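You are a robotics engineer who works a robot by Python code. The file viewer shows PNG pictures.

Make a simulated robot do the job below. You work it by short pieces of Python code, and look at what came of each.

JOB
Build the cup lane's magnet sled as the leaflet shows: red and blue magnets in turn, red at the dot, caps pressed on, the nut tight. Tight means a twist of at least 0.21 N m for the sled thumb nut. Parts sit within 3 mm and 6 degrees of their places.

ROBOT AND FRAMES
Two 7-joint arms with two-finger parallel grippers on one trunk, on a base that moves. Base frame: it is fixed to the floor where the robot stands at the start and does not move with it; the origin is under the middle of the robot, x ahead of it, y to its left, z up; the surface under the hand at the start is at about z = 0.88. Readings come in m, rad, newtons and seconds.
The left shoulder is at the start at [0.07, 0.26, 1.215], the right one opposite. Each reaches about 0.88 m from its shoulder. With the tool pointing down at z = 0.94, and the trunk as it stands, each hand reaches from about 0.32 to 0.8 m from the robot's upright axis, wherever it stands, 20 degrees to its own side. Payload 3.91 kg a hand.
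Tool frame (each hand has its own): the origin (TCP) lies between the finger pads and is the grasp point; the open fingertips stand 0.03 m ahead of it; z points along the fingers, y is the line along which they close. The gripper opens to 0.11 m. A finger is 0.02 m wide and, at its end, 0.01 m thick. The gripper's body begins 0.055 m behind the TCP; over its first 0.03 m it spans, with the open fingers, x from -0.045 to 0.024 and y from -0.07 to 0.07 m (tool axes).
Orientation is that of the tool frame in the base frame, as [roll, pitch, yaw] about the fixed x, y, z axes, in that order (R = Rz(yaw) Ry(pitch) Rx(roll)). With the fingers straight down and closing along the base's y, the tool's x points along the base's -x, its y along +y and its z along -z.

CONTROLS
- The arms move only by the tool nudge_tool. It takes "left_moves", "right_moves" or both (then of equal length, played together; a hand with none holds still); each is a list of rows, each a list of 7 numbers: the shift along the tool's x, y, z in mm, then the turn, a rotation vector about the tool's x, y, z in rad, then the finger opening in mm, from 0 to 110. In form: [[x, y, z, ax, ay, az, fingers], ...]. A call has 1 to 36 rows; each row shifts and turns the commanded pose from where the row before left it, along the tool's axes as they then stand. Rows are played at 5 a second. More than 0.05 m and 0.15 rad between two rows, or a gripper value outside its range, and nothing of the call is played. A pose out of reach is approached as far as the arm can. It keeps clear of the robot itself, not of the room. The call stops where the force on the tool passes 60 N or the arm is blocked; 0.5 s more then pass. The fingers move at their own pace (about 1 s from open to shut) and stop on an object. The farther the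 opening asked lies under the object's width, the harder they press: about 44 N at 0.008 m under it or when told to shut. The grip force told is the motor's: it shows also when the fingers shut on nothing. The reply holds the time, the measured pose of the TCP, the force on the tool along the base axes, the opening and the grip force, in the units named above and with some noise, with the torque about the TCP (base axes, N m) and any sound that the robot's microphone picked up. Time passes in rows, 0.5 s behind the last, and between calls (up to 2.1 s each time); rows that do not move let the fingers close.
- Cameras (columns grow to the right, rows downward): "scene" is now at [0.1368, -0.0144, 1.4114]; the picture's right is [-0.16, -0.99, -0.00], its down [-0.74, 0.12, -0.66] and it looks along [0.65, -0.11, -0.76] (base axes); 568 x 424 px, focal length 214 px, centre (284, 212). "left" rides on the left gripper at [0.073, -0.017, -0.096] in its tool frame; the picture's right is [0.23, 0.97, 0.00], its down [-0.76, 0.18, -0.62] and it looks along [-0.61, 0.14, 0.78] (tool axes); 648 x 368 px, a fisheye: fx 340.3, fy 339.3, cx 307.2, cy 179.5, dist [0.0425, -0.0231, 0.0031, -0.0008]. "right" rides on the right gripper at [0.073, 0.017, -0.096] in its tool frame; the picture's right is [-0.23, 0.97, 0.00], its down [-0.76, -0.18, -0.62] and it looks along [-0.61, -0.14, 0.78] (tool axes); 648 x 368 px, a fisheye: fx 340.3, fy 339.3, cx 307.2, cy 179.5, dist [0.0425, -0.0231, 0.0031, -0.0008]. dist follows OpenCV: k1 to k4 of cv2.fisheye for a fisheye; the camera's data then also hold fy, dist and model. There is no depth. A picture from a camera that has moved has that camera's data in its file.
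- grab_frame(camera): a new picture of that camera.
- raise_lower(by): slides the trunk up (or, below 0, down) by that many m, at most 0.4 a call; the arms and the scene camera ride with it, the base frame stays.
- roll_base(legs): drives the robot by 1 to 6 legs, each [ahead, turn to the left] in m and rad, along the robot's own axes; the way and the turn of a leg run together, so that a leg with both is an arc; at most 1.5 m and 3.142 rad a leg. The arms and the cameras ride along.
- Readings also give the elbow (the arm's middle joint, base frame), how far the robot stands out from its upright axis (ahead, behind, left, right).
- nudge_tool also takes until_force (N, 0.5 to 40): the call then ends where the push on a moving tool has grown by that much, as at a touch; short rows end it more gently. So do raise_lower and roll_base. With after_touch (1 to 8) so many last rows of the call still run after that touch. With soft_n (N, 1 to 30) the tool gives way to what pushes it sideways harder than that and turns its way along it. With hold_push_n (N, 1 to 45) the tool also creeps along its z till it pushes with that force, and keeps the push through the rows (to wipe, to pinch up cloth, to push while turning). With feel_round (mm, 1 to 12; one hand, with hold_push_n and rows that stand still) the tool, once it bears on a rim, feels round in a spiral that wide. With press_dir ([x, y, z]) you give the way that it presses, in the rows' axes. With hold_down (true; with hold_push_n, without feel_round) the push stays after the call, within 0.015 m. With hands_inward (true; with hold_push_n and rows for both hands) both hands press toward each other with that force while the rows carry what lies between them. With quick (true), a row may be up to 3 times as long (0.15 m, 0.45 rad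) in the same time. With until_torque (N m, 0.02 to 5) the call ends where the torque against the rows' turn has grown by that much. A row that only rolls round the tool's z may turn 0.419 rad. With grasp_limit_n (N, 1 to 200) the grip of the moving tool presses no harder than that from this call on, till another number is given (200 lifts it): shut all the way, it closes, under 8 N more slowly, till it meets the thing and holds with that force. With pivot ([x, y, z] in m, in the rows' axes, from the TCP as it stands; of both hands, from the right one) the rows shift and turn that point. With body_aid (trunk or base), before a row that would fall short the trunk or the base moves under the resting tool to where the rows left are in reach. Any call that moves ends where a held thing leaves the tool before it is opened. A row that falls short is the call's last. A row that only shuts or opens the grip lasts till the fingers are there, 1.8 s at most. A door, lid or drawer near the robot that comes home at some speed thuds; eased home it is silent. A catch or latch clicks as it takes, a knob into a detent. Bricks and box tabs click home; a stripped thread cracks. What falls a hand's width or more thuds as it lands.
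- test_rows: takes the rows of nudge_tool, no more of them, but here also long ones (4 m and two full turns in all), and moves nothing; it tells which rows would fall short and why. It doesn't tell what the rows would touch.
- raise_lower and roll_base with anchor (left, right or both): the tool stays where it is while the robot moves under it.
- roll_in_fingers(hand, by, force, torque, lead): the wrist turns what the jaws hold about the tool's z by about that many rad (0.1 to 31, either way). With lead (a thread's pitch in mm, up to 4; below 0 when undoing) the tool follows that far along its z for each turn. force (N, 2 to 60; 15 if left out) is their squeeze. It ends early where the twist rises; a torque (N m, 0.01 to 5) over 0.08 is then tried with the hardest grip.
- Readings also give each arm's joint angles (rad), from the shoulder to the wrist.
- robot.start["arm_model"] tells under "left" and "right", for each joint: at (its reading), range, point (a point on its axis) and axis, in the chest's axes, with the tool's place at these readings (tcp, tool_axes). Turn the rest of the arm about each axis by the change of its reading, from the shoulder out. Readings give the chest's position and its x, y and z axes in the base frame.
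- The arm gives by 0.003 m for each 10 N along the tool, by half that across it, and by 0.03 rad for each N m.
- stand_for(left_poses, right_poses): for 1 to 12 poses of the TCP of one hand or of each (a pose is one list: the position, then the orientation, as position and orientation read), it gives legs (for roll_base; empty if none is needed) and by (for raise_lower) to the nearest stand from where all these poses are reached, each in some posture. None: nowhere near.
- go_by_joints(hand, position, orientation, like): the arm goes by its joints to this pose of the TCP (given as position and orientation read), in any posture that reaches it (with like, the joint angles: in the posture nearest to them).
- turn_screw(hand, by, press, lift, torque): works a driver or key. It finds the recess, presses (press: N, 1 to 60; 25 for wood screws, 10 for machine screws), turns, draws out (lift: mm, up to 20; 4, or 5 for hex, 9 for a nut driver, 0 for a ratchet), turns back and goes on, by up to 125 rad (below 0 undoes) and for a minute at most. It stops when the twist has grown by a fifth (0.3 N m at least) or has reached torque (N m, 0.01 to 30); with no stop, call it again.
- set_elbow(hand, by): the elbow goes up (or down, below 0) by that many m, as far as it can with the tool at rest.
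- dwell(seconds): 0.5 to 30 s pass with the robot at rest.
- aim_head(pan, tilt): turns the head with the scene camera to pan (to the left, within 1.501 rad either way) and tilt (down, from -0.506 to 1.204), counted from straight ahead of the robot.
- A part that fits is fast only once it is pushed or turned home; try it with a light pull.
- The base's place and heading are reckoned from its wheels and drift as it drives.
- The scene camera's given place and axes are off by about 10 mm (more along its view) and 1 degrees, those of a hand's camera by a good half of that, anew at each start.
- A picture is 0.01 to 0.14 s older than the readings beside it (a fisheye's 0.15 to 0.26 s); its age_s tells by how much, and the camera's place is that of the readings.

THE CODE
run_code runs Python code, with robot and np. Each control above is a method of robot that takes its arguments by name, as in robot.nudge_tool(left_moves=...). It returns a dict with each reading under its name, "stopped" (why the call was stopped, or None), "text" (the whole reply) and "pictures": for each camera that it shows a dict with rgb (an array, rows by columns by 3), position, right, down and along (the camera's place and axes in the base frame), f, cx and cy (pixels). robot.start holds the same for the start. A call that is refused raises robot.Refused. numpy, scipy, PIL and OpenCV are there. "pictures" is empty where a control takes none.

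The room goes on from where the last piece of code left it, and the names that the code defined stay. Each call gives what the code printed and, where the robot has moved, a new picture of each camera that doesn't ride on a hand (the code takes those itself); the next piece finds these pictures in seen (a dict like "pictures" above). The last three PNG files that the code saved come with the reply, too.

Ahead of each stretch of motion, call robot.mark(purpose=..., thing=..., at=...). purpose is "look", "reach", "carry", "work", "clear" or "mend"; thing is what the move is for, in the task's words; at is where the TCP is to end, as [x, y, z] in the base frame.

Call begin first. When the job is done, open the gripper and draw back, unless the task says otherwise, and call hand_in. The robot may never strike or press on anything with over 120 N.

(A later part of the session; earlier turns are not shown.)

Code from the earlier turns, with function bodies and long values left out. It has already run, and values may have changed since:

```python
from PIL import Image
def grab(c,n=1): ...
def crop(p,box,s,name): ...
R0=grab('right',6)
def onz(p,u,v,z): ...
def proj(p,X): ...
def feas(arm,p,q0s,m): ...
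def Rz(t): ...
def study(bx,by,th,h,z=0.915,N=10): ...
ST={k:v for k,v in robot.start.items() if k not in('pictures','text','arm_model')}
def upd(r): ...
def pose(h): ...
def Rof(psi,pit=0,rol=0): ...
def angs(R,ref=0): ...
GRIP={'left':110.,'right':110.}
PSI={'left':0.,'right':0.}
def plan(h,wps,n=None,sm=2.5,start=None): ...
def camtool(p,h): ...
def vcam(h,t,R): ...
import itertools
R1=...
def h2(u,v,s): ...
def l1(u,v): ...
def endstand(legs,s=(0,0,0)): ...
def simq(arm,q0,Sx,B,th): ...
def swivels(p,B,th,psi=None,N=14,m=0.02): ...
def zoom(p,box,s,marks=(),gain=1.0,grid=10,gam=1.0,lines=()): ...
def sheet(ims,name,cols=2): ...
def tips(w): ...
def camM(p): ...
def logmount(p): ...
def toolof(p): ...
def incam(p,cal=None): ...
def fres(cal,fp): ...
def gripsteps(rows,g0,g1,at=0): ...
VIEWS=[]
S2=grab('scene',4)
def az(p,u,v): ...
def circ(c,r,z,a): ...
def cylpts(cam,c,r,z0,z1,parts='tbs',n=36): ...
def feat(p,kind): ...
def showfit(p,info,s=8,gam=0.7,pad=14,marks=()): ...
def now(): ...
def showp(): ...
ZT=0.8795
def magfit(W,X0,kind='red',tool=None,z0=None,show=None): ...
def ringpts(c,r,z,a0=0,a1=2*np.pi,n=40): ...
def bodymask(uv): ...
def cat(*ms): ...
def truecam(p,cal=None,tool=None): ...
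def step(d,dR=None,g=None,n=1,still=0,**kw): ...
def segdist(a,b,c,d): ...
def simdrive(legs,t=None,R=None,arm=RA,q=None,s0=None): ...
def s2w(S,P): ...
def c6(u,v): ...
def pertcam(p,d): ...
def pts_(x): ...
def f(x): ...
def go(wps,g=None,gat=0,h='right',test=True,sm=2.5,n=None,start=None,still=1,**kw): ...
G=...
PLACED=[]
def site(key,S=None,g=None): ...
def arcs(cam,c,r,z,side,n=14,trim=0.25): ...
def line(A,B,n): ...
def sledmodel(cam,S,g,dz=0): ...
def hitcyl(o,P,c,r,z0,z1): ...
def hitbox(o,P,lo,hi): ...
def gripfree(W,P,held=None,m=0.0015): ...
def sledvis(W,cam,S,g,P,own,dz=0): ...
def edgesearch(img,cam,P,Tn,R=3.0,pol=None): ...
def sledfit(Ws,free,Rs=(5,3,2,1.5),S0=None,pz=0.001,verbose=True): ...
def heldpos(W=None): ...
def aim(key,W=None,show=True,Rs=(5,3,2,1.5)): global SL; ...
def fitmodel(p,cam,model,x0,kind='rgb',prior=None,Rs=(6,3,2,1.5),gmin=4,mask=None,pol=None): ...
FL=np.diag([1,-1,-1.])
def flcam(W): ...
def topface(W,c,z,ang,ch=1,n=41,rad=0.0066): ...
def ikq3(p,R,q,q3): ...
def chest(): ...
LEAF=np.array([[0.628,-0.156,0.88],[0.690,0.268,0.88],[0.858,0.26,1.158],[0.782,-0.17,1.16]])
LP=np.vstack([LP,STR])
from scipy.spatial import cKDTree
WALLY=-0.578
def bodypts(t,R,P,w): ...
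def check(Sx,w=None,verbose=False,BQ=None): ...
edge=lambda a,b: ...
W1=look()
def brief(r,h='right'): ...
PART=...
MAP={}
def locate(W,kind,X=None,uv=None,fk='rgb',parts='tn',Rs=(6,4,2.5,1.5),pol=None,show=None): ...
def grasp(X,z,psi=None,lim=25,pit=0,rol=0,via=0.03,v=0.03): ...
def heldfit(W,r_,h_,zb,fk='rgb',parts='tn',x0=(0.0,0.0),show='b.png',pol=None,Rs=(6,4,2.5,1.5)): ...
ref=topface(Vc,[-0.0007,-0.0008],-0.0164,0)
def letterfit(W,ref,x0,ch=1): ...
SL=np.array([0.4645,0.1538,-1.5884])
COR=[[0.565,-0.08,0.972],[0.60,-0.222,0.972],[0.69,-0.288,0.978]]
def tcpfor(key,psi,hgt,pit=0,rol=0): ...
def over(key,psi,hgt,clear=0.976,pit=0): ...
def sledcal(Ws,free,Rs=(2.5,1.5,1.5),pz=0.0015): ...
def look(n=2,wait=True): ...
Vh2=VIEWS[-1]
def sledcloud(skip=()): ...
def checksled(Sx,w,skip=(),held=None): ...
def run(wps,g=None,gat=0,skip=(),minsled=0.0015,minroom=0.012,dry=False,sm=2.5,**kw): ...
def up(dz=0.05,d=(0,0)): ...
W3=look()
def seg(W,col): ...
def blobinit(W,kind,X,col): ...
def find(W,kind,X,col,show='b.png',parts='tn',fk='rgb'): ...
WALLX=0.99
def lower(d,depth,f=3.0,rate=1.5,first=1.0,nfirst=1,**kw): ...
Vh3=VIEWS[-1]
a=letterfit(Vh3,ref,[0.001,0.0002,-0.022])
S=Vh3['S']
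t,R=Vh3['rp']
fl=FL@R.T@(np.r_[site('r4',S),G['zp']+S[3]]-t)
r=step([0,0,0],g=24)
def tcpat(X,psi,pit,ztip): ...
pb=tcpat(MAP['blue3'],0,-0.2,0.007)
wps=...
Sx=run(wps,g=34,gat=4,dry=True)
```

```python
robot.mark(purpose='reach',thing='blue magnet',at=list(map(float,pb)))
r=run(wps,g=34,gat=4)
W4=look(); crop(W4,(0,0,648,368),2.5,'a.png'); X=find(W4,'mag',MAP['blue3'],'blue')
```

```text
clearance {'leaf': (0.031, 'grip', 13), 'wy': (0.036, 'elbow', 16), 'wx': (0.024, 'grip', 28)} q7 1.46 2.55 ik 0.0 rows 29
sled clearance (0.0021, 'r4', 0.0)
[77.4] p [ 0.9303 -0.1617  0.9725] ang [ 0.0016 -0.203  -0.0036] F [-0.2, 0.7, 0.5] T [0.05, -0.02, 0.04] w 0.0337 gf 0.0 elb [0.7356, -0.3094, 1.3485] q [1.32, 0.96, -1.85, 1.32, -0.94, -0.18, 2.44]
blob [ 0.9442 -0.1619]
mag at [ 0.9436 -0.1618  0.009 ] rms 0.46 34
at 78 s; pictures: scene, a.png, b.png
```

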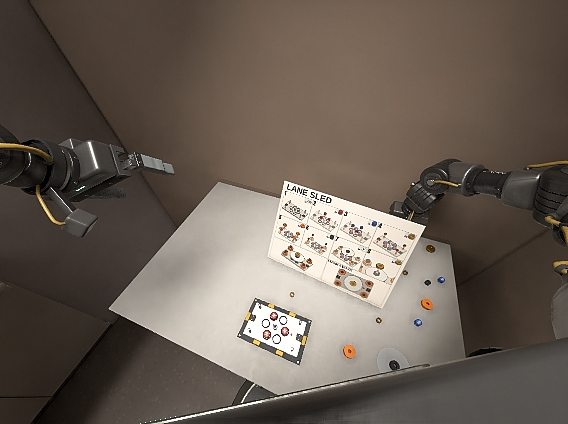

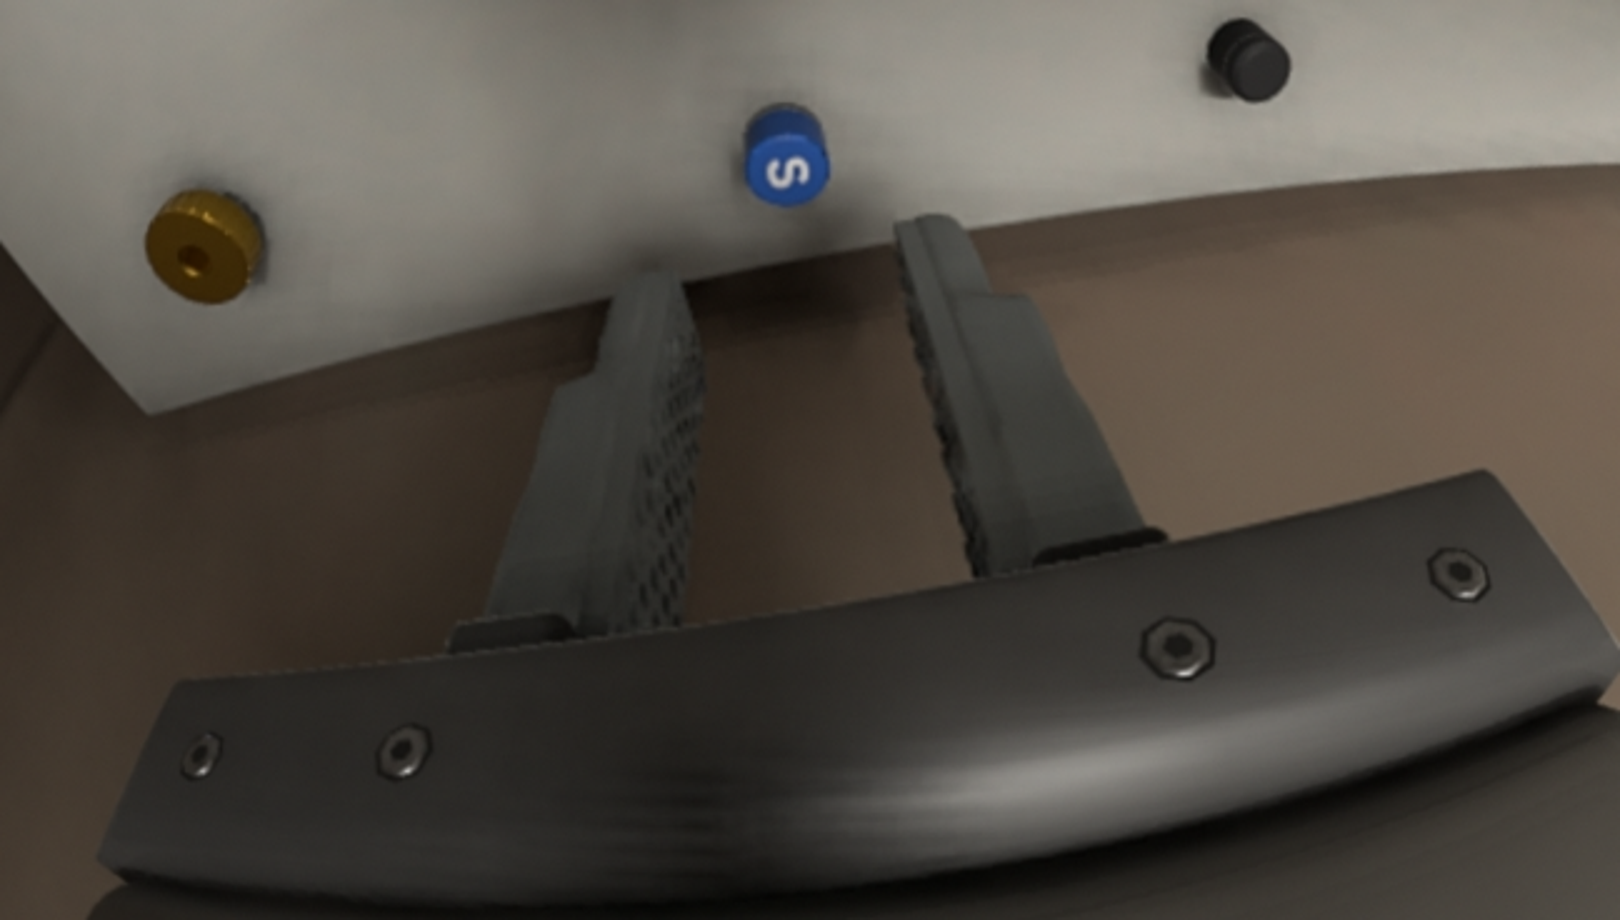

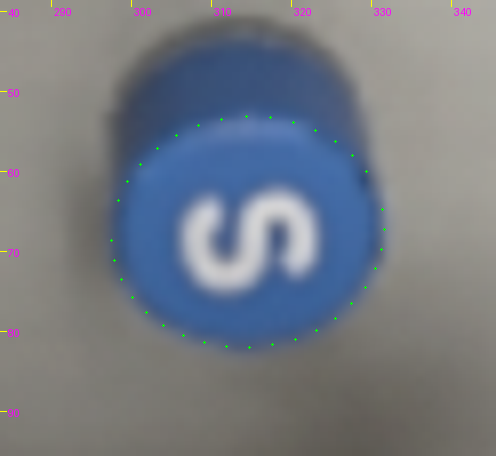

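```python
MAP['blue3']=X
MAP['cap3']=onz(truecam(W4),*h2(1257,68,2.5),ZT+0.016)[:2]; print(MAP['cap3'],onz(truecam(W4),647,60,ZT),onz(truecam(W4),647,1,ZT),onz(truecam(W4),400,1,ZT))
Sn=grab('scene',4)
gx,gy=np.meshgrid(np.arange(0.32,0.98,0.005),np.arange(-0.38,0.66,0.005),indexing='ij'); TP=np.stack([gx.ravel(),gy.ravel(),np.full(gx.size,ZT+0.008)],1)
def leafblock(o,P):
    a,e1,e2=LEAF[0],LEAF[1]-LEAF[0],LEAF[3]-LEAF[0]; n=np.cross(e1,e2); d=o-P; t=((a-P)@n)/(d@n); X=P+d*t[:,None]-a
    u=X@e1/(e1@e1); v=X@e2/(e2@e2); return (t>0)&(t<1)&(u>0)&(u<1)&(v>0)&(v<1)
def cover(W,hand=True):
    cam=truecam(W) if hand else W; uv=proj(cam,TP); H_,W_=W['rgb'].shape[:2]
    ok=(uv[:,0]>2)&(uv[:,0]<W_-2)&(uv[:,1]>2)&(uv[:,1]<H_-2)&~leafblock(cam['position'],TP)&((TP-cam['position'])@cam['along']>0)
    if hand: ok&=gripfree(W,TP,W.get('held'),m=0)
    col=np.zeros((len(TP),3),np.uint8); col[ok]=W['rgb'][uv[ok,1].round().astype(int),uv[ok,0].round().astype(int)]; return ok,col
for W in [R0,R1]: W['rp']=toolof(W)
R0['w']=0.11;R1['w']=0.064
img=np.zeros((len(TP),3),np.uint8); img[:]=[255,0,255]
for W,hand in [(S2,False),(Sn,False),(R0,True),(R1,True),(W1,True),(W3,True),(W4,True)]:
    ok,col=cover(W,hand); img[ok]=col[ok]
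Image.fromarray(img.reshape(*gx.shape,3)[::-1,::-1]).resize((gx.shape[1]*6,gx.shape[0]*6),Image.NEAREST).save('a.png')
crop(Sn,(100,160,480,400),4,'b.png')
```

```text
[ 0.9345 -0.0582] [0.977  0.1039 0.8795] [0.9244 0.0798 0.8795] [ 0.9203 -0.1107  0.8795]
at 78 s; pictures: a.png, b.png
```

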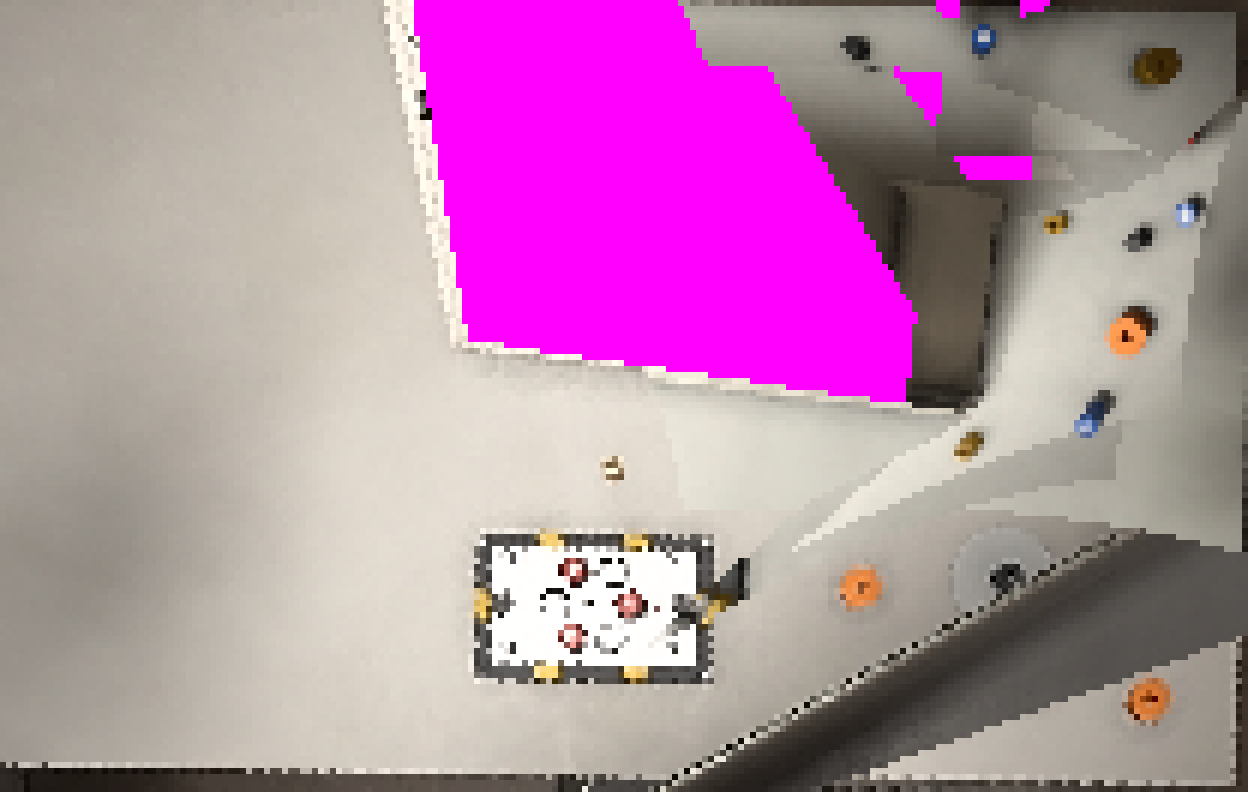

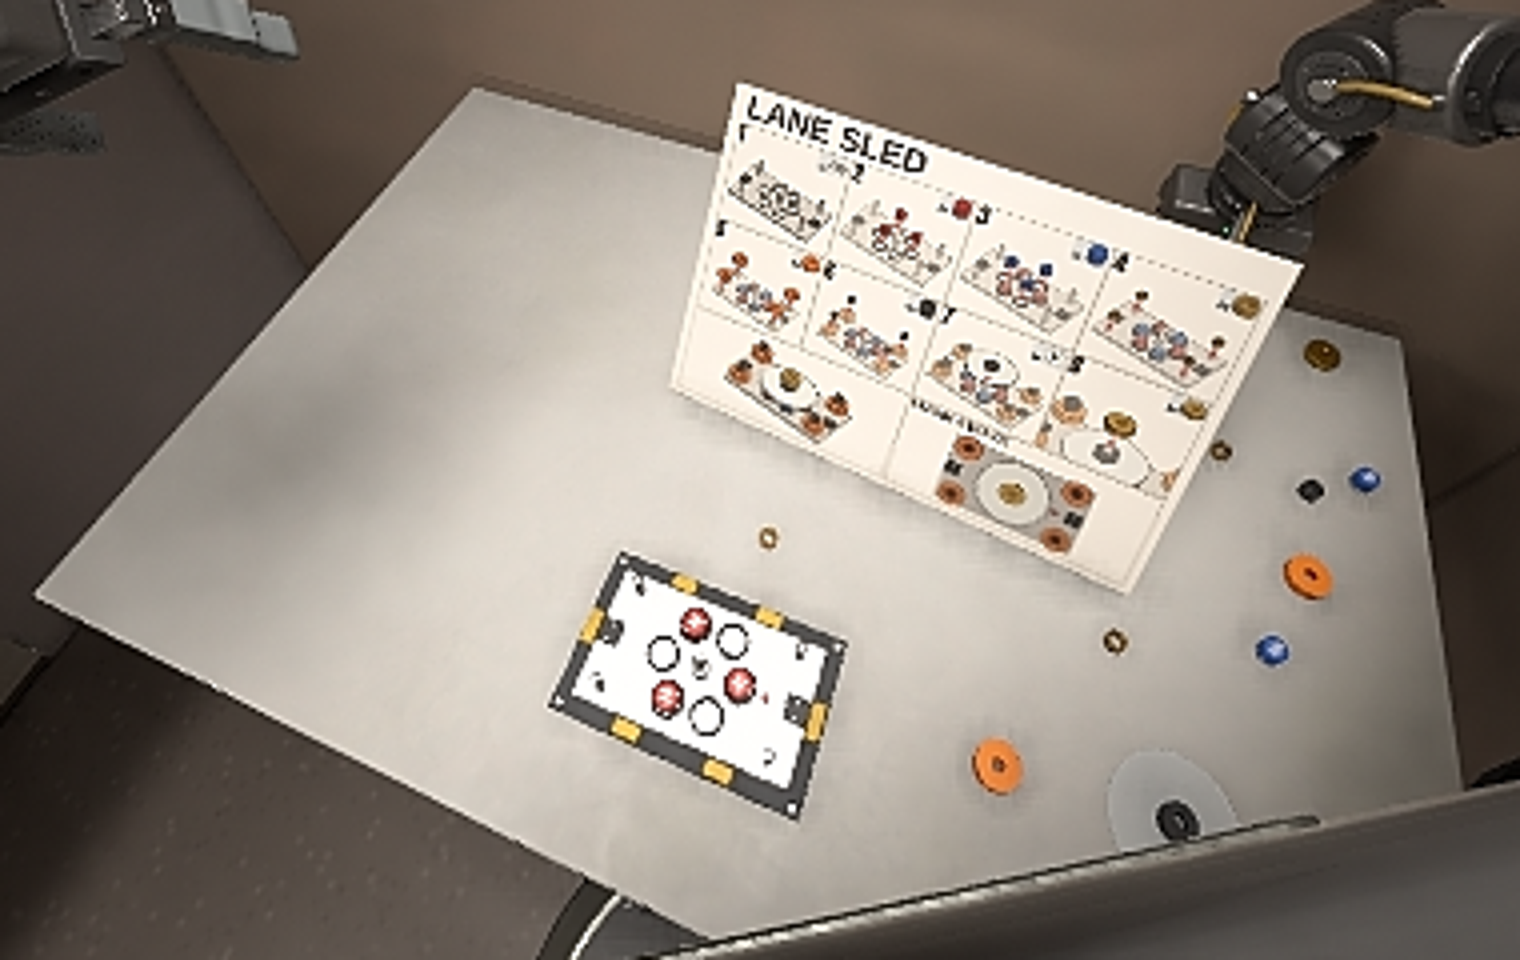

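```python
def grasp(X,ztip,psi=None,lim=25,pit=0,via=0.025,v=0.03,gclose=0.):
    psi=PSI['right'] if psi is None else psi; p=tcpat(X,psi,pit,ztip)
    wps=[dict(p=p+[0,0,via],psi=psi,pit=pit,v=v),dict(p=p,pit=pit,v=0.014)]
    rows,Sx=plan('right',wps,sm=1.5); a=check(Sx)
    if min(v_[0] for v_ in a.values())<0.008: raise RuntimeError('too close')
    gripsteps(rows,GRIP['right'],GRIP['right']); rows+=[[0,0,0,0,0,0,float(GRIP['right'])],[0,0,0,0,0,0,gclose],[0,0,0,0,0,0,gclose]]
    tx=robot.test_rows(right_moves=rows)['text']
    if 'short' in tx: raise RuntimeError(tx)
    r=upd(robot.nudge_tool(right_moves=rows,grasp_limit_n=lim)); GRIP['right']=gclose; PSI['right']=psi; brief(r); return r
def heldworld(W,kind,X,fk,parts='tn',show='b.png',Rs=(4,3,2,1.5),hh=None,pol=None):
    """the part still stands on the table: fit it there, and give its foot in the tool frame"""
    r_,h_=PART[kind]; cam=truecam(W); t,R=W['rp']; hh=hh or h_
    x,inf=fitmodel(W,cam,lambda y:cylpts(cam,y[:2],y[2],ZT,ZT+hh,parts),[X[0],X[1],r_],fk,Rs=Rs,prior=[1,1,0.0003],gmin=2,pol=pol)
    f=R.T@(np.r_[x[:2],ZT]-t); print('foot in tool',(f*1000).round(2),'r',round(x[2]*1000,2),'rms',round(inf['rms'],2),inf['n'])
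    if show: showfit(W,inf,8,gam=0.6).save(show)
    return dict(xy=f[:2],zb=f[2],r=r_,h=h_)
def padmid(h=0.011):
    t,R=pose('right'); return (t+R[:,2]*(t[2]-ZT-h)/-R[2,2])[:2]
r=grasp(X,0.0075,psi=0,pit=-0.2)
Wg=look(wait=False); HELD=heldworld(Wg,'mag',padmid(),'blue',Rs=(5,3,2,1.5))
unseen=(img==[255,0,255]).all(1)&(TP[:,0]>0.84+0.14*(TP[:,1]+0.1))&(TP[:,0]<0.965)&(TP[:,1]>-0.02)
res=[]
for x_,y_,z_,ps,pit,rol in itertools.product([0.88,0.9],[-0.2,-0.24],[0.98,1.02],[0.2,0.45,0.7],[-0.2,-0.35],[0,0.15,0.3]):
    Wv=dict(W4); Wv['rp']=(np.array([x_,y_,z_]),Rof(ps,pit,rol)); Wv['w']=0.0168; Wv['held']=HELD
    cam=truecam(Wv); P_=TP[unseen]; uv=proj(cam,P_); ok=(uv[:,0]<644)&(uv[:,1]>3)&gripfree(Wv,P_,HELD,m=0)&~leafblock(cam['position'],P_)
    res.append((round(ok.mean(),2),x_,y_,z_,ps,pit,rol))
for a in sorted(res,key=lambda a:-a[0]+0.1*abs(a[6])+0.1*abs(a[5]))[:8]: print(a)
```

```text
clearance {'leaf': (0.045, 'fore', 4), 'wy': (0.204, 'elbow', 0), 'wx': (0.016, 'grip', 2)} q7 2.51 2.54 ik 0.0 rows 5
[80.6] p [ 0.9372 -0.1623  0.9174] ang [-0.0066 -0.199  -0.0016] F [0.1, -0.2, 0.4] T [0.03, 0.03, -0.02] w 0.0168 gf 21.6 elb [0.7381, -0.2816, 1.3153] q [1.23, 0.87, -1.9, 1.14, -0.81, -0.12, 2.4]
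foot in tool [ 1.03 -0.64 38.46] r 9.02 rms 0.94 34
(np.float64(1.0), 0.88, -0.2, 0.98, 0.45, -0.2, 0.15)
(np.float64(1.0), 0.88, -0.2, 1.02, 0.45, -0.2, 0.15)
(np.float64(1.0), 0.88, -0.24, 0.98, 0.45, -0.2, 0.15)
(np.float64(1.0), 0.88, -0.24, 1.02, 0.45, -0.2, 0.15)
(np.float64(1.0), 0.9, -0.2, 0.98, 0.45, -0.2, 0.15)
(np.float64(1.0), 0.9, -0.2, 1.02, 0.45, -0.2, 0.15)
(np.float64(1.0), 0.9, -0.2, 1.02, 0.7, -0.35, 0)
(np.float64(1.0), 0.9, -0.24, 1.02, 0.45, -0.2, 0.15)
at 81 s; pictures: scene, b.png
```

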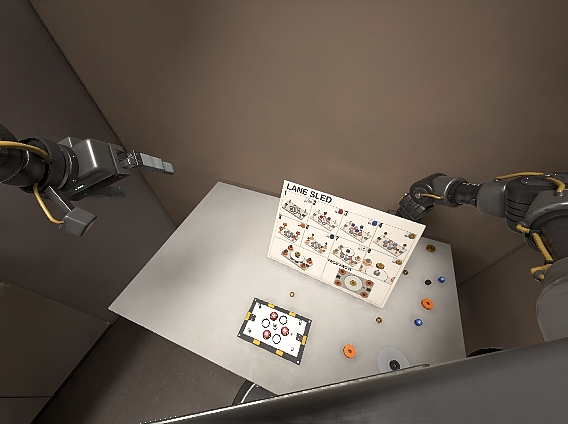

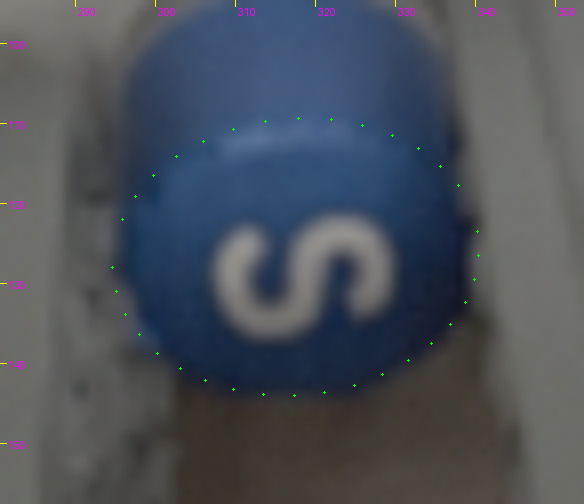

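```python
robot.mark(purpose='carry',thing='blue magnet',at=[0.438,0.139,0.931])
wps=up(0.035,(-0.004,0))+[dict(p=[0.88,-0.245,0.99],psi=0.45,pit=-0.2,rol=0.15)]
r=run(wps); W5=look(); zoom(W5,(250,0,648,250),4,gam=0.7,grid=20).save('a.png')
```

```text
clearance {'leaf': (0.044, 'wrist', 3), 'wy': (0.093, 'elbow', 7), 'wx': (0.017, 'grip', 0)} q7 1.89 2.52 ik 0.0 rows 8
sled clearance (9,)
[82.6] p [ 0.8807 -0.2436  0.9882] ang [ 0.4536 -0.199   0.1556] F [-0.8, 0.2, 0.3] T [-0.03, -0.03, -0.03] w 0.0168 gf 21.8 elb [0.6788, -0.4045, 1.3687] q [1.34, 1.27, -1.9, 1.48, -0.78, 0.08, 1.83]
at 83 s; pictures: scene, a.png
```

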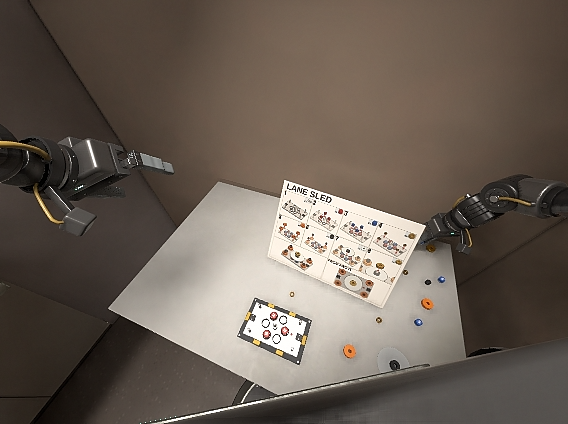

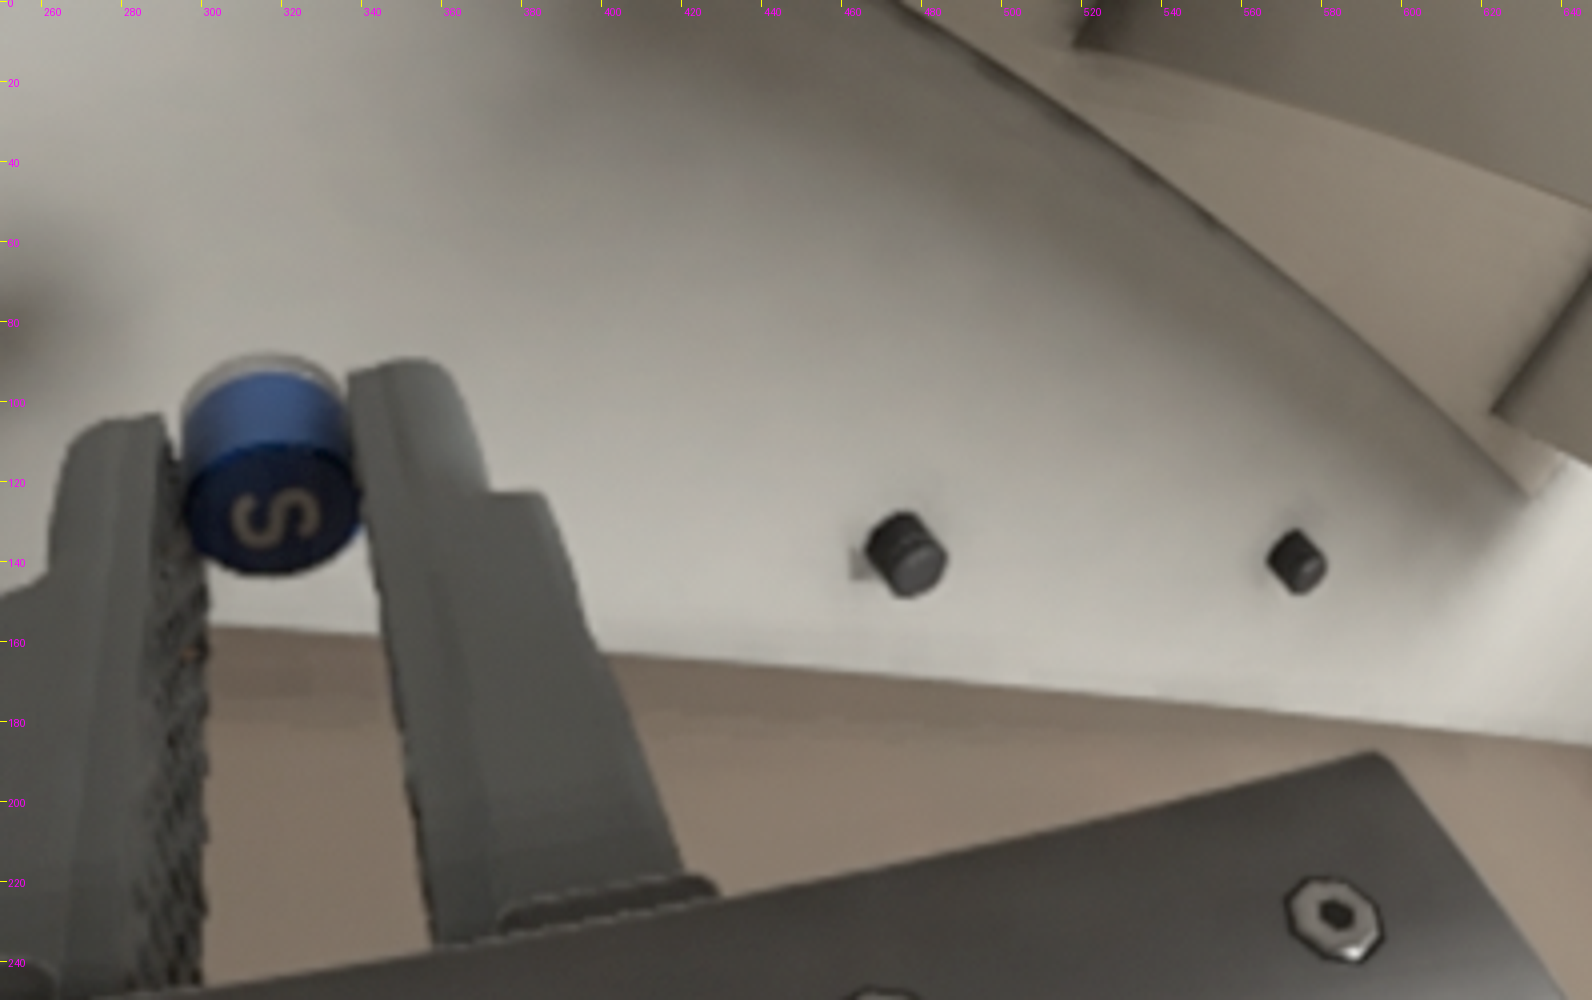

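```python
cam=truecam(W5)
for k,uv,z in [('cap4',(574,140),0.008),('cap3',(476,138),0.008),('prop1',(518,11),0.004),('prop2',(623,102),0.004),('basecorner',(632,124),0.0),('base',(480,3),0),('edge',(640,185),0),('edge',(420,164),0)]: print(k,onz(cam,*uv,ZT+z))
MAP['cap4']=onz(cam,574,140,ZT+0.008)[:2]
# held magnet in a tool frame turned upright
def upcam(W,pit): return truecam(W,tool=(np.zeros(3),Rof(0,pit)))
def heldup(W,kind,pit,foot0,fk,parts='tn',show='b.png',Rs=(4,3,2,1.5),pol=None,zb0=0):
    r_,h_=PART[kind]; R=Rof(0,pit); f=R@np.r_[foot0['xy'],foot0['zb']]; cam=upcam(W,pit)
    x,inf=fitmodel(W,cam,lambda y:cylpts(cam,y[:2],y[2],f[2]+zb0,f[2]+h_,parts),[f[0],f[1],r_],fk,Rs=Rs,prior=[1,0.001,0.0003],gmin=2,pol=pol)
    f=R.T@np.r_[x[:2],f[2]]; print('foot in tool',(f*1000).round(2),'r',round(x[2]*1000,2),'rms',round(inf['rms'],2),inf['n'])
    if show: showfit(W,inf,8,gam=0.6).save(show)
    return dict(xy=f[:2],zb=f[2],r=r_,h=h_)
h1=heldup(W5,'mag',-0.2,HELD,'blue',show='b.png'); h2_=heldup(W5,'mag',-0.2,HELD,'rgb',show='c.png')
```

```text
cap4 [0.9147 0.097  0.8875]
cap3 [ 0.9342 -0.0601  0.8875]
prop1 [ 0.8216 -0.0889  0.8835]
prop2 [0.8474 0.1569 0.8835]
basecorner [0.8692 0.2441 0.8795]
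base [ 0.8286 -0.1207  0.8795]
edge [0.9848 0.551  0.8795]
edge [ 0.9766 -0.0952  0.8795]
foot in tool [ 1.19 -0.56 38.42] r 8.53 rms 0.94 34
foot in tool [ 0.93 -0.52 38.48] r 8.99 rms 0.41 34
at 83 s; pictures: b.png, c.png
```

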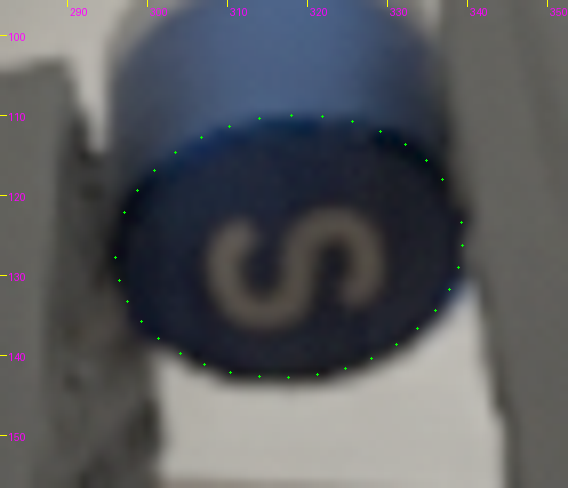

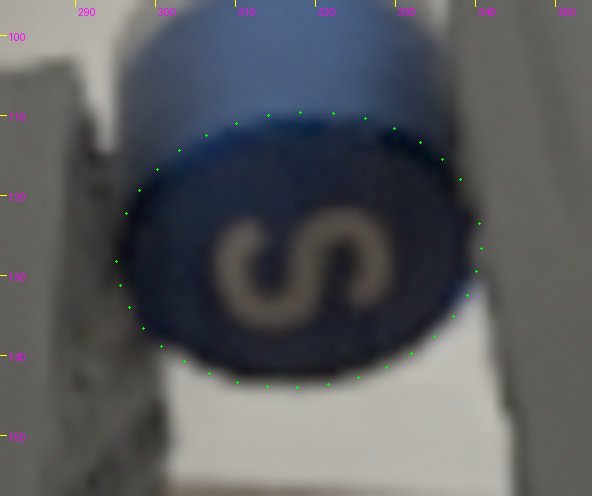

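```python
cam=upcam(W5,-0.2); R=Rof(0,-0.2); f=R@np.r_[HELD['xy'],HELD['zb']]
mod=lambda y:cat(cylpts(cam,y[:2],y[2],f[2],f[2]+y[3],'tn'),arcs(cam,y[:2],y[4],f[2],'near',n=16,trim=0.5))
x,inf=fitmodel(W5,cam,mod,[f[0],f[1],0.009,0.0145,0.009],'rgb',Rs=(2.5,2,1.5),prior=[1,0.001,0.0003,0.01,0.00003],gmin=2); print(x*1000,f*1000,inf['rms'],R.T@np.r_[x[:2],f[2]]*1000)
sheet([showfit(W5,inf,10,gam=0.7,pad=8),zoom(W5,(286,78,348,152),10,gam=0.7)],'a.png')
```

```text
[ 5.74   -0.394   8.8901 14.3526  9.0005] [  6.635   -0.6353 -37.8944] 0.3485710175638685 [ 1.9029 -0.394  38.2794]
at 83 s; pictures: a.png
```

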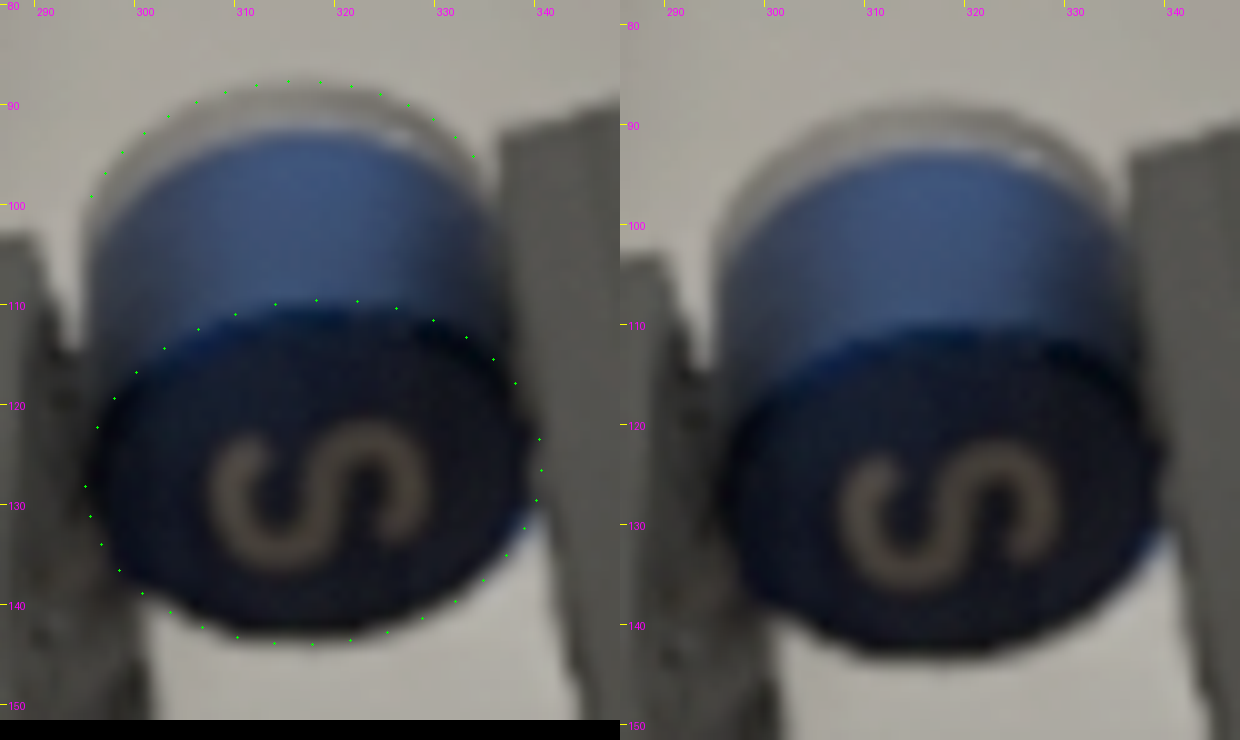

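```python
PART['mag']=(0.009,0.0143); HELD=dict(xy=np.array([0.0019,-0.0004]),zb=0.0383,r=0.009,h=0.015)
PLACED[:]=[(k,r_,z0,0.015) for k,r_,z0,z1 in PLACED]
STR=np.array([[x0-0.004*0+dx,y,z] for x0,y in[(0.822,-0.089),(0.848,0.157)] for z in np.linspace(0.88,1.1,23) for dx in(0,-0.02,-0.04)])
LP=np.vstack([LP[:2700],STR]); LTREE=cKDTree(LP)
def radial_psi(key,near):
    c=site(key)-SL[:2]; a=np.arctan2(c[1],c[0])+np.pi/2; return a+np.round((near-a)/np.pi)*np.pi
ps=radial_psi('r5',2.1); print(ps)
wps=[dict(p=[0.80,-0.285,0.985],psi=0.8,pit=-0.1),dict(p=COR[2],psi=1.3,pit=-0.1),dict(p=COR[1],psi=1.5,pit=-0.1),dict(p=COR[0],psi=1.7,pit=-0.2)]+over('r5',ps,0.011,clear=0.983,pit=-0.2)
r=run(wps); d,hgt=aim('r5')
```

```text
2.07691563422549
clearance {'leaf': (0.034, 'grip', 10), 'wy': (0.021, 'elbow', 7), 'wx': (0.046, 'grip', 0)} q7 1.17 2.12 ik 0.0 rows 25
sled clearance (0.0056, 'C', 25.0)
[88.5] p [0.4414 0.1328 0.9391] ang [ 2.0736 -0.195  -0.0046] F [0.2, -0.7, -0.4] T [0.0, -0.01, 0.01] w 0.0168 gf 21.4 elb [0.688, 0.0217, 1.2722] q [1.23, 0.02, -2.13, 2.08, -1.02, -0.66, 1.94]
sled [ 0.4639  0.1527 -1.5878  0.0003] med 0.23 n 212
to go (mm) [-2.31  0.09] part bottom above plate 8.5
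at 89 s; pictures: scene, a.png
```

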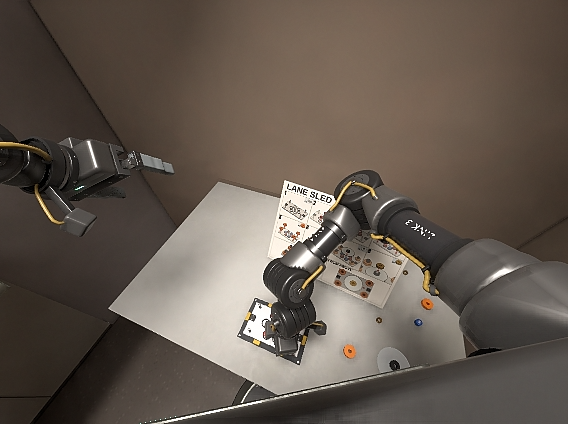

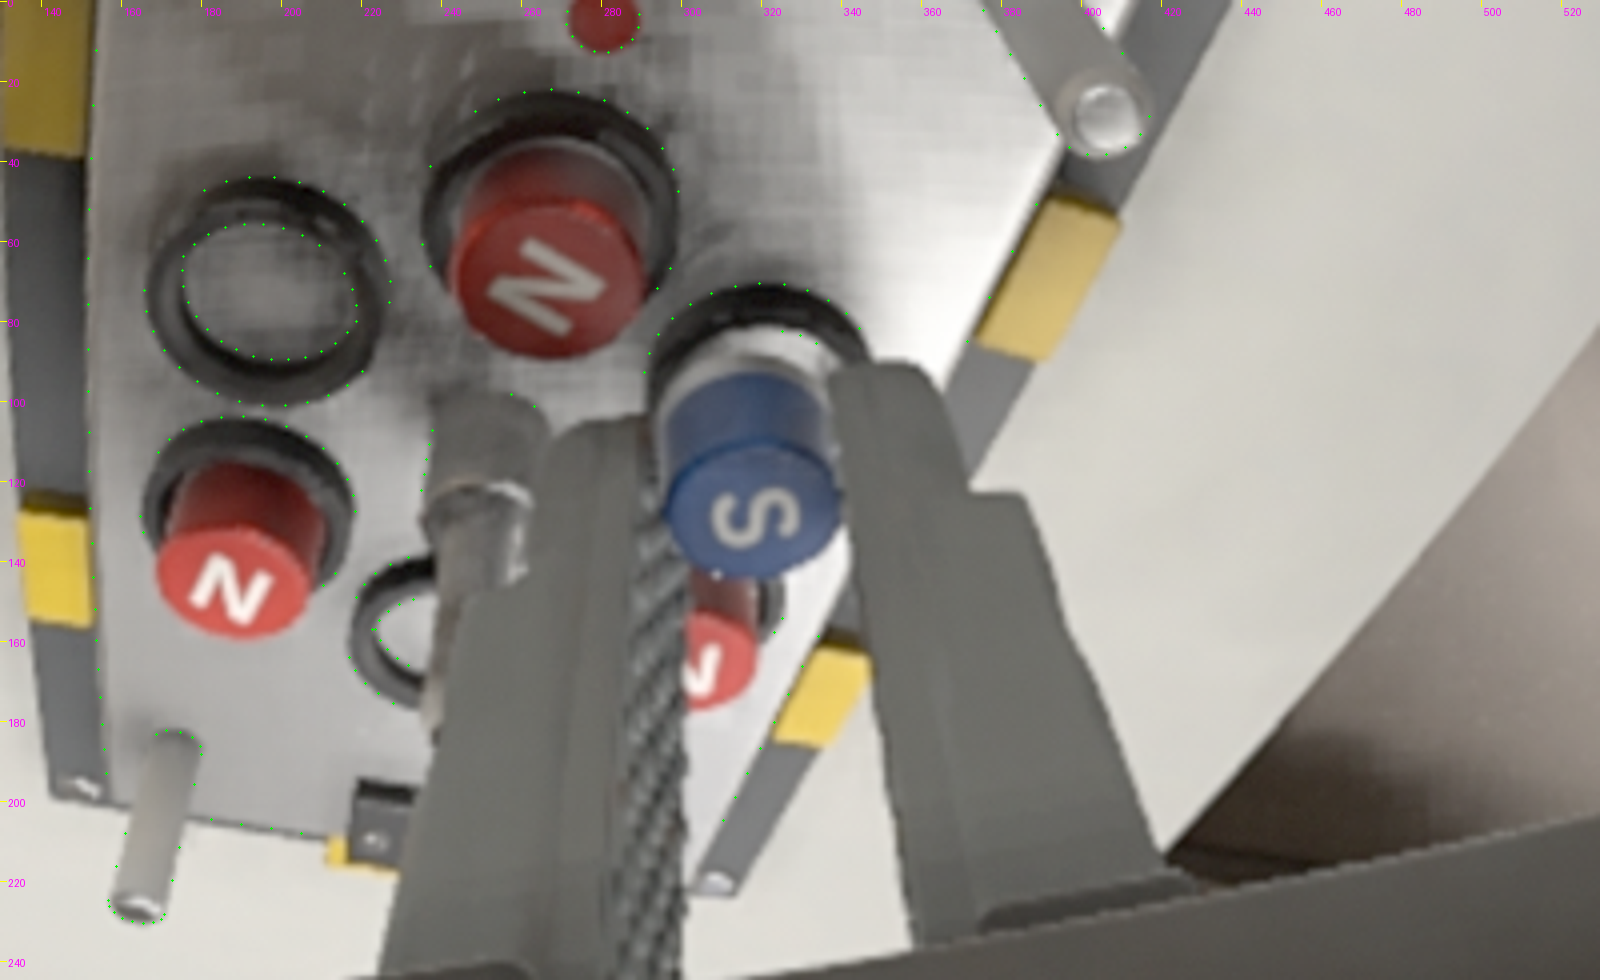

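```python
r=lower(d,hgt+0.003,f=5,rate=1.6,first=1.0)
d,hgt=aim('r5'); print(ST.get('right_mean force'))
```

```text
[91.0] p [0.4397 0.1323 0.9316] ang [ 2.0736 -0.197  -0.0026] F [-1.6, 2.2, 0.5] T [0.06, 0.01, 0.01] w 0.0168 gf 21.6 elb [0.6862, 0.0169, 1.2644] q [1.2, 0.03, -2.14, 2.06, -1.0, -0.68, 1.92]
   >> stopped in row 8 (right hand): the force on the tool changed by as much as was asked; the commanded pose now lies on the row's line, as far along as the tool got
sled [ 0.4647  0.1522 -1.5858  0.0009] med 0.25 n 215
to go (mm) [ 0.27 -0.33] part bottom above plate 0.2
[-1.12, 2.22, 0.44]
at 92 s; pictures: scene, a.png
```

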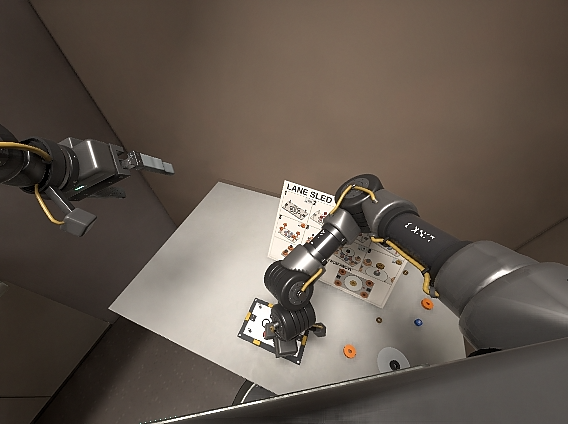

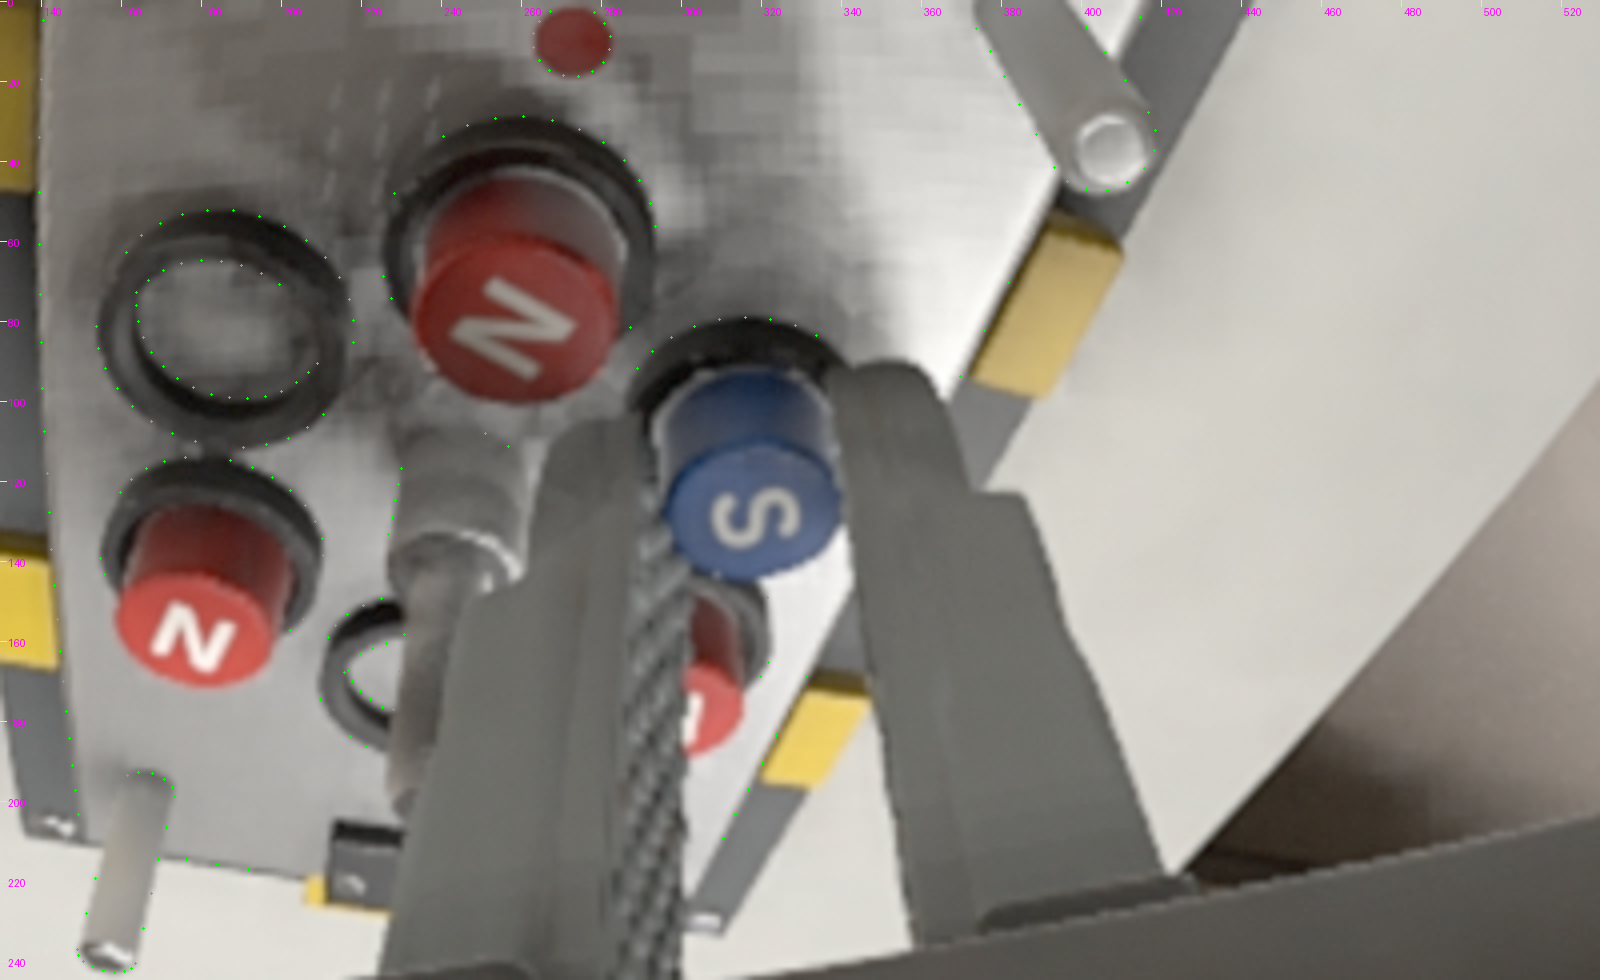

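```python
def check(Sx,w=None,verbose=False,BQ=None,q0=None):
    B,Q=BQ or chest(); w=(w or GRIP['right'])/1000; worst={'leaf':(9,),'wy':(9,),'wx':(9,)}; q7=[];errs=[]
    for q3p in(-2.2,-1.9):
      q=np.array(ST['right_joint angles'] if q0 is None else q0)
      for i,s in enumerate(Sx):
        R=Rof(*s[3:6]); q3=q3p
        for it in range(5):
            q,e,P=ikq3(Q.T@(s[:3]-B),Q.T@R,q,q3); m3=q3+2.566; m5=q[4]+1.466
            if m5>min(m3-0.08,0.27): break
            q3=max(q3-max(min(m3-0.05,0.3)-m5,0.02)*0.8,-2.55)
        P=P@Q.T+B; Sp,N=bodypts(s[:3],R,P,w)
        for nm,dd in [('leaf',LTREE.query(Sp[:,:3])[0]-Sp[:,3]),('wy',Sp[:,1]-Sp[:,3]-WALLY),('wx',WALLX-Sp[:,0]-Sp[:,3])]:
            k=dd.argmin()
            if dd[k]<worst[nm][0]: worst[nm]=(round(float(dd[k]),3),N[k],i)
        q7.append(q[6]);errs.append(e)
        if verbose: print(i,s[:4].round(3),q.round(2),round(e,4),P[3].round(3))
    print('clearance',worst,'q7',round(min(q7),2),round(max(q7),2),'ik',round(max(errs),4),'rows',len(Sx)); return worst
def release(g,thing,key,r_,z0,z1):
    global HELD
    robot.mark(purpose='clear',thing=thing,at=list(map(float,ST['right_position'])))
    r=step([0,0,0],g=g); HELD=None; PLACED.append((key,r_,z0,z1)); return r
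release(21.5,'blue magnet','r5',0.009,0,0.015)
for c1,c2 in [(COR[1],COR[2]),([0.603,-0.212,0.968],[0.69,-0.275,0.97])]:
    wps=up(0.052)+[dict(p=COR[0],psi=1.6),dict(p=c1,psi=1.5),dict(p=c2),dict(p=[0.77,-0.315,0.975]),dict(p=[*MAP['blue1'],0.972],v=0.025)]
    Sx=run(wps,g=34,gat=4,dry=True)
```

```text
[92.3] p [0.4395 0.1325 0.9301] ang [ 2.0736 -0.197  -0.0026] F [1.0, -0.1, 0.7] T [-0.02, 0.02, 0.0] w 0.0217 gf 0.0 elb [0.6863, 0.0184, 1.2634] q [1.2, 0.03, -2.14, 2.06, -1.01, -0.68, 1.92]
clearance {'leaf': (0.029, 'grip', 12), 'wy': (0.033, 'elbow', 15), 'wx': (0.112, 'grip', 20)} q7 0.78 2.27 ik 0.0 rows 21
sled clearance (0.0013, 'r5', 1.0)
every row is in reach
clearance {'leaf': (0.023, 'grip', 12), 'wy': (0.04, 'elbow', 16), 'wx': (0.112, 'grip', 20)} q7 0.78 2.27 ik 0.0 rows 21
sled clearance (0.0013, 'r5', 1.0)
every row is in reach
at 92 s; pictures: scene
```

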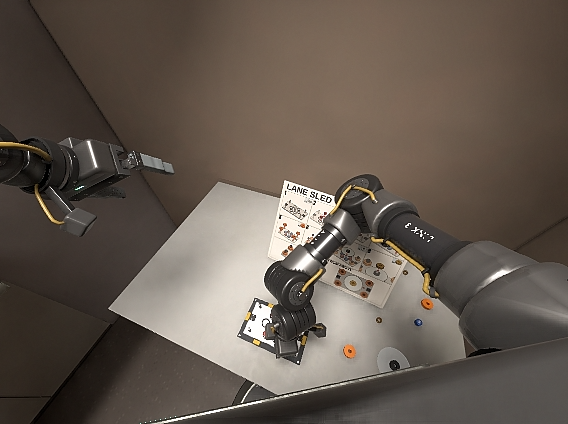

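```python
robot.mark(purpose='reach',thing='blue magnet',at=[*map(float,MAP['blue1']),0.917])
wps=up(0.052)+[dict(p=COR[0],psi=1.6),dict(p=COR[1],psi=1.5),dict(p=COR[2]),dict(p=[0.77,-0.315,0.975]),dict(p=[*MAP['blue1'],0.968],v=0.025)]
r=run(wps,g=34,gat=4,minsled=0.001)
W=look(); X=find(W,'mag',MAP['blue1'],'blue',show='a.png')
assert np.linalg.norm(X-MAP['blue1'])<0.006
r=grasp(X,0.0072)
Wg=look(wait=False); HELD=heldworld(Wg,'mag',padmid(),'blue',Rs=(5,3,2,1.5)); HELD2=heldworld(Wg,'mag',padmid(),'rgb',Rs=(4,3,2,1.5),show='c.png')
```

```text
clearance {'leaf': (0.029, 'grip', 12), 'wy': (0.033, 'elbow', 15), 'wx': (0.112, 'grip', 20)} q7 0.78 2.27 ik 0.0 rows 21
sled clearance (0.0013, 'r5', 1.0)
[96.9] p [ 0.8014 -0.3296  0.9688] ang [ 1.5016 -0.001   0.0016] F [0.7, -0.4, -0.4] T [0.0, 0.01, 0.0] w 0.0337 gf 0.1 elb [0.6483, -0.44, 1.3782] q [1.28, 1.38, -1.93, 1.59, -0.93, -0.06, 0.78]
blob [ 0.7992 -0.3293]
mag at [ 0.7989 -0.3301  0.0085] rms 0.49 34
clearance {'leaf': (0.101, 'wrist', 0), 'wy': (0.058, 'elbow', 0), 'wx': (0.111, 'grip', 0)} q7 0.76 0.83 ik 0.0 rows 5
[100.1] p [ 0.799  -0.3302  0.9152] ang [ 1.4996 -0.001   0.0016] F [-0.1, 0.2, 0.1] T [0.01, 0.02, 0.01] w 0.0169 gf 22.3 elb [0.6649, -0.4181, 1.3544] q [1.2, 1.29, -2.03, 1.49, -0.75, -0.04, 0.79]
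foot in tool [ 1.32 -0.2  35.7 ] r 8.6 rms 0.26 34
foot in tool [ 0.82 -0.23 35.7 ] r 8.49 rms 0.81 34
at 100 s; pictures: scene, a.png, b.png, c.png
```

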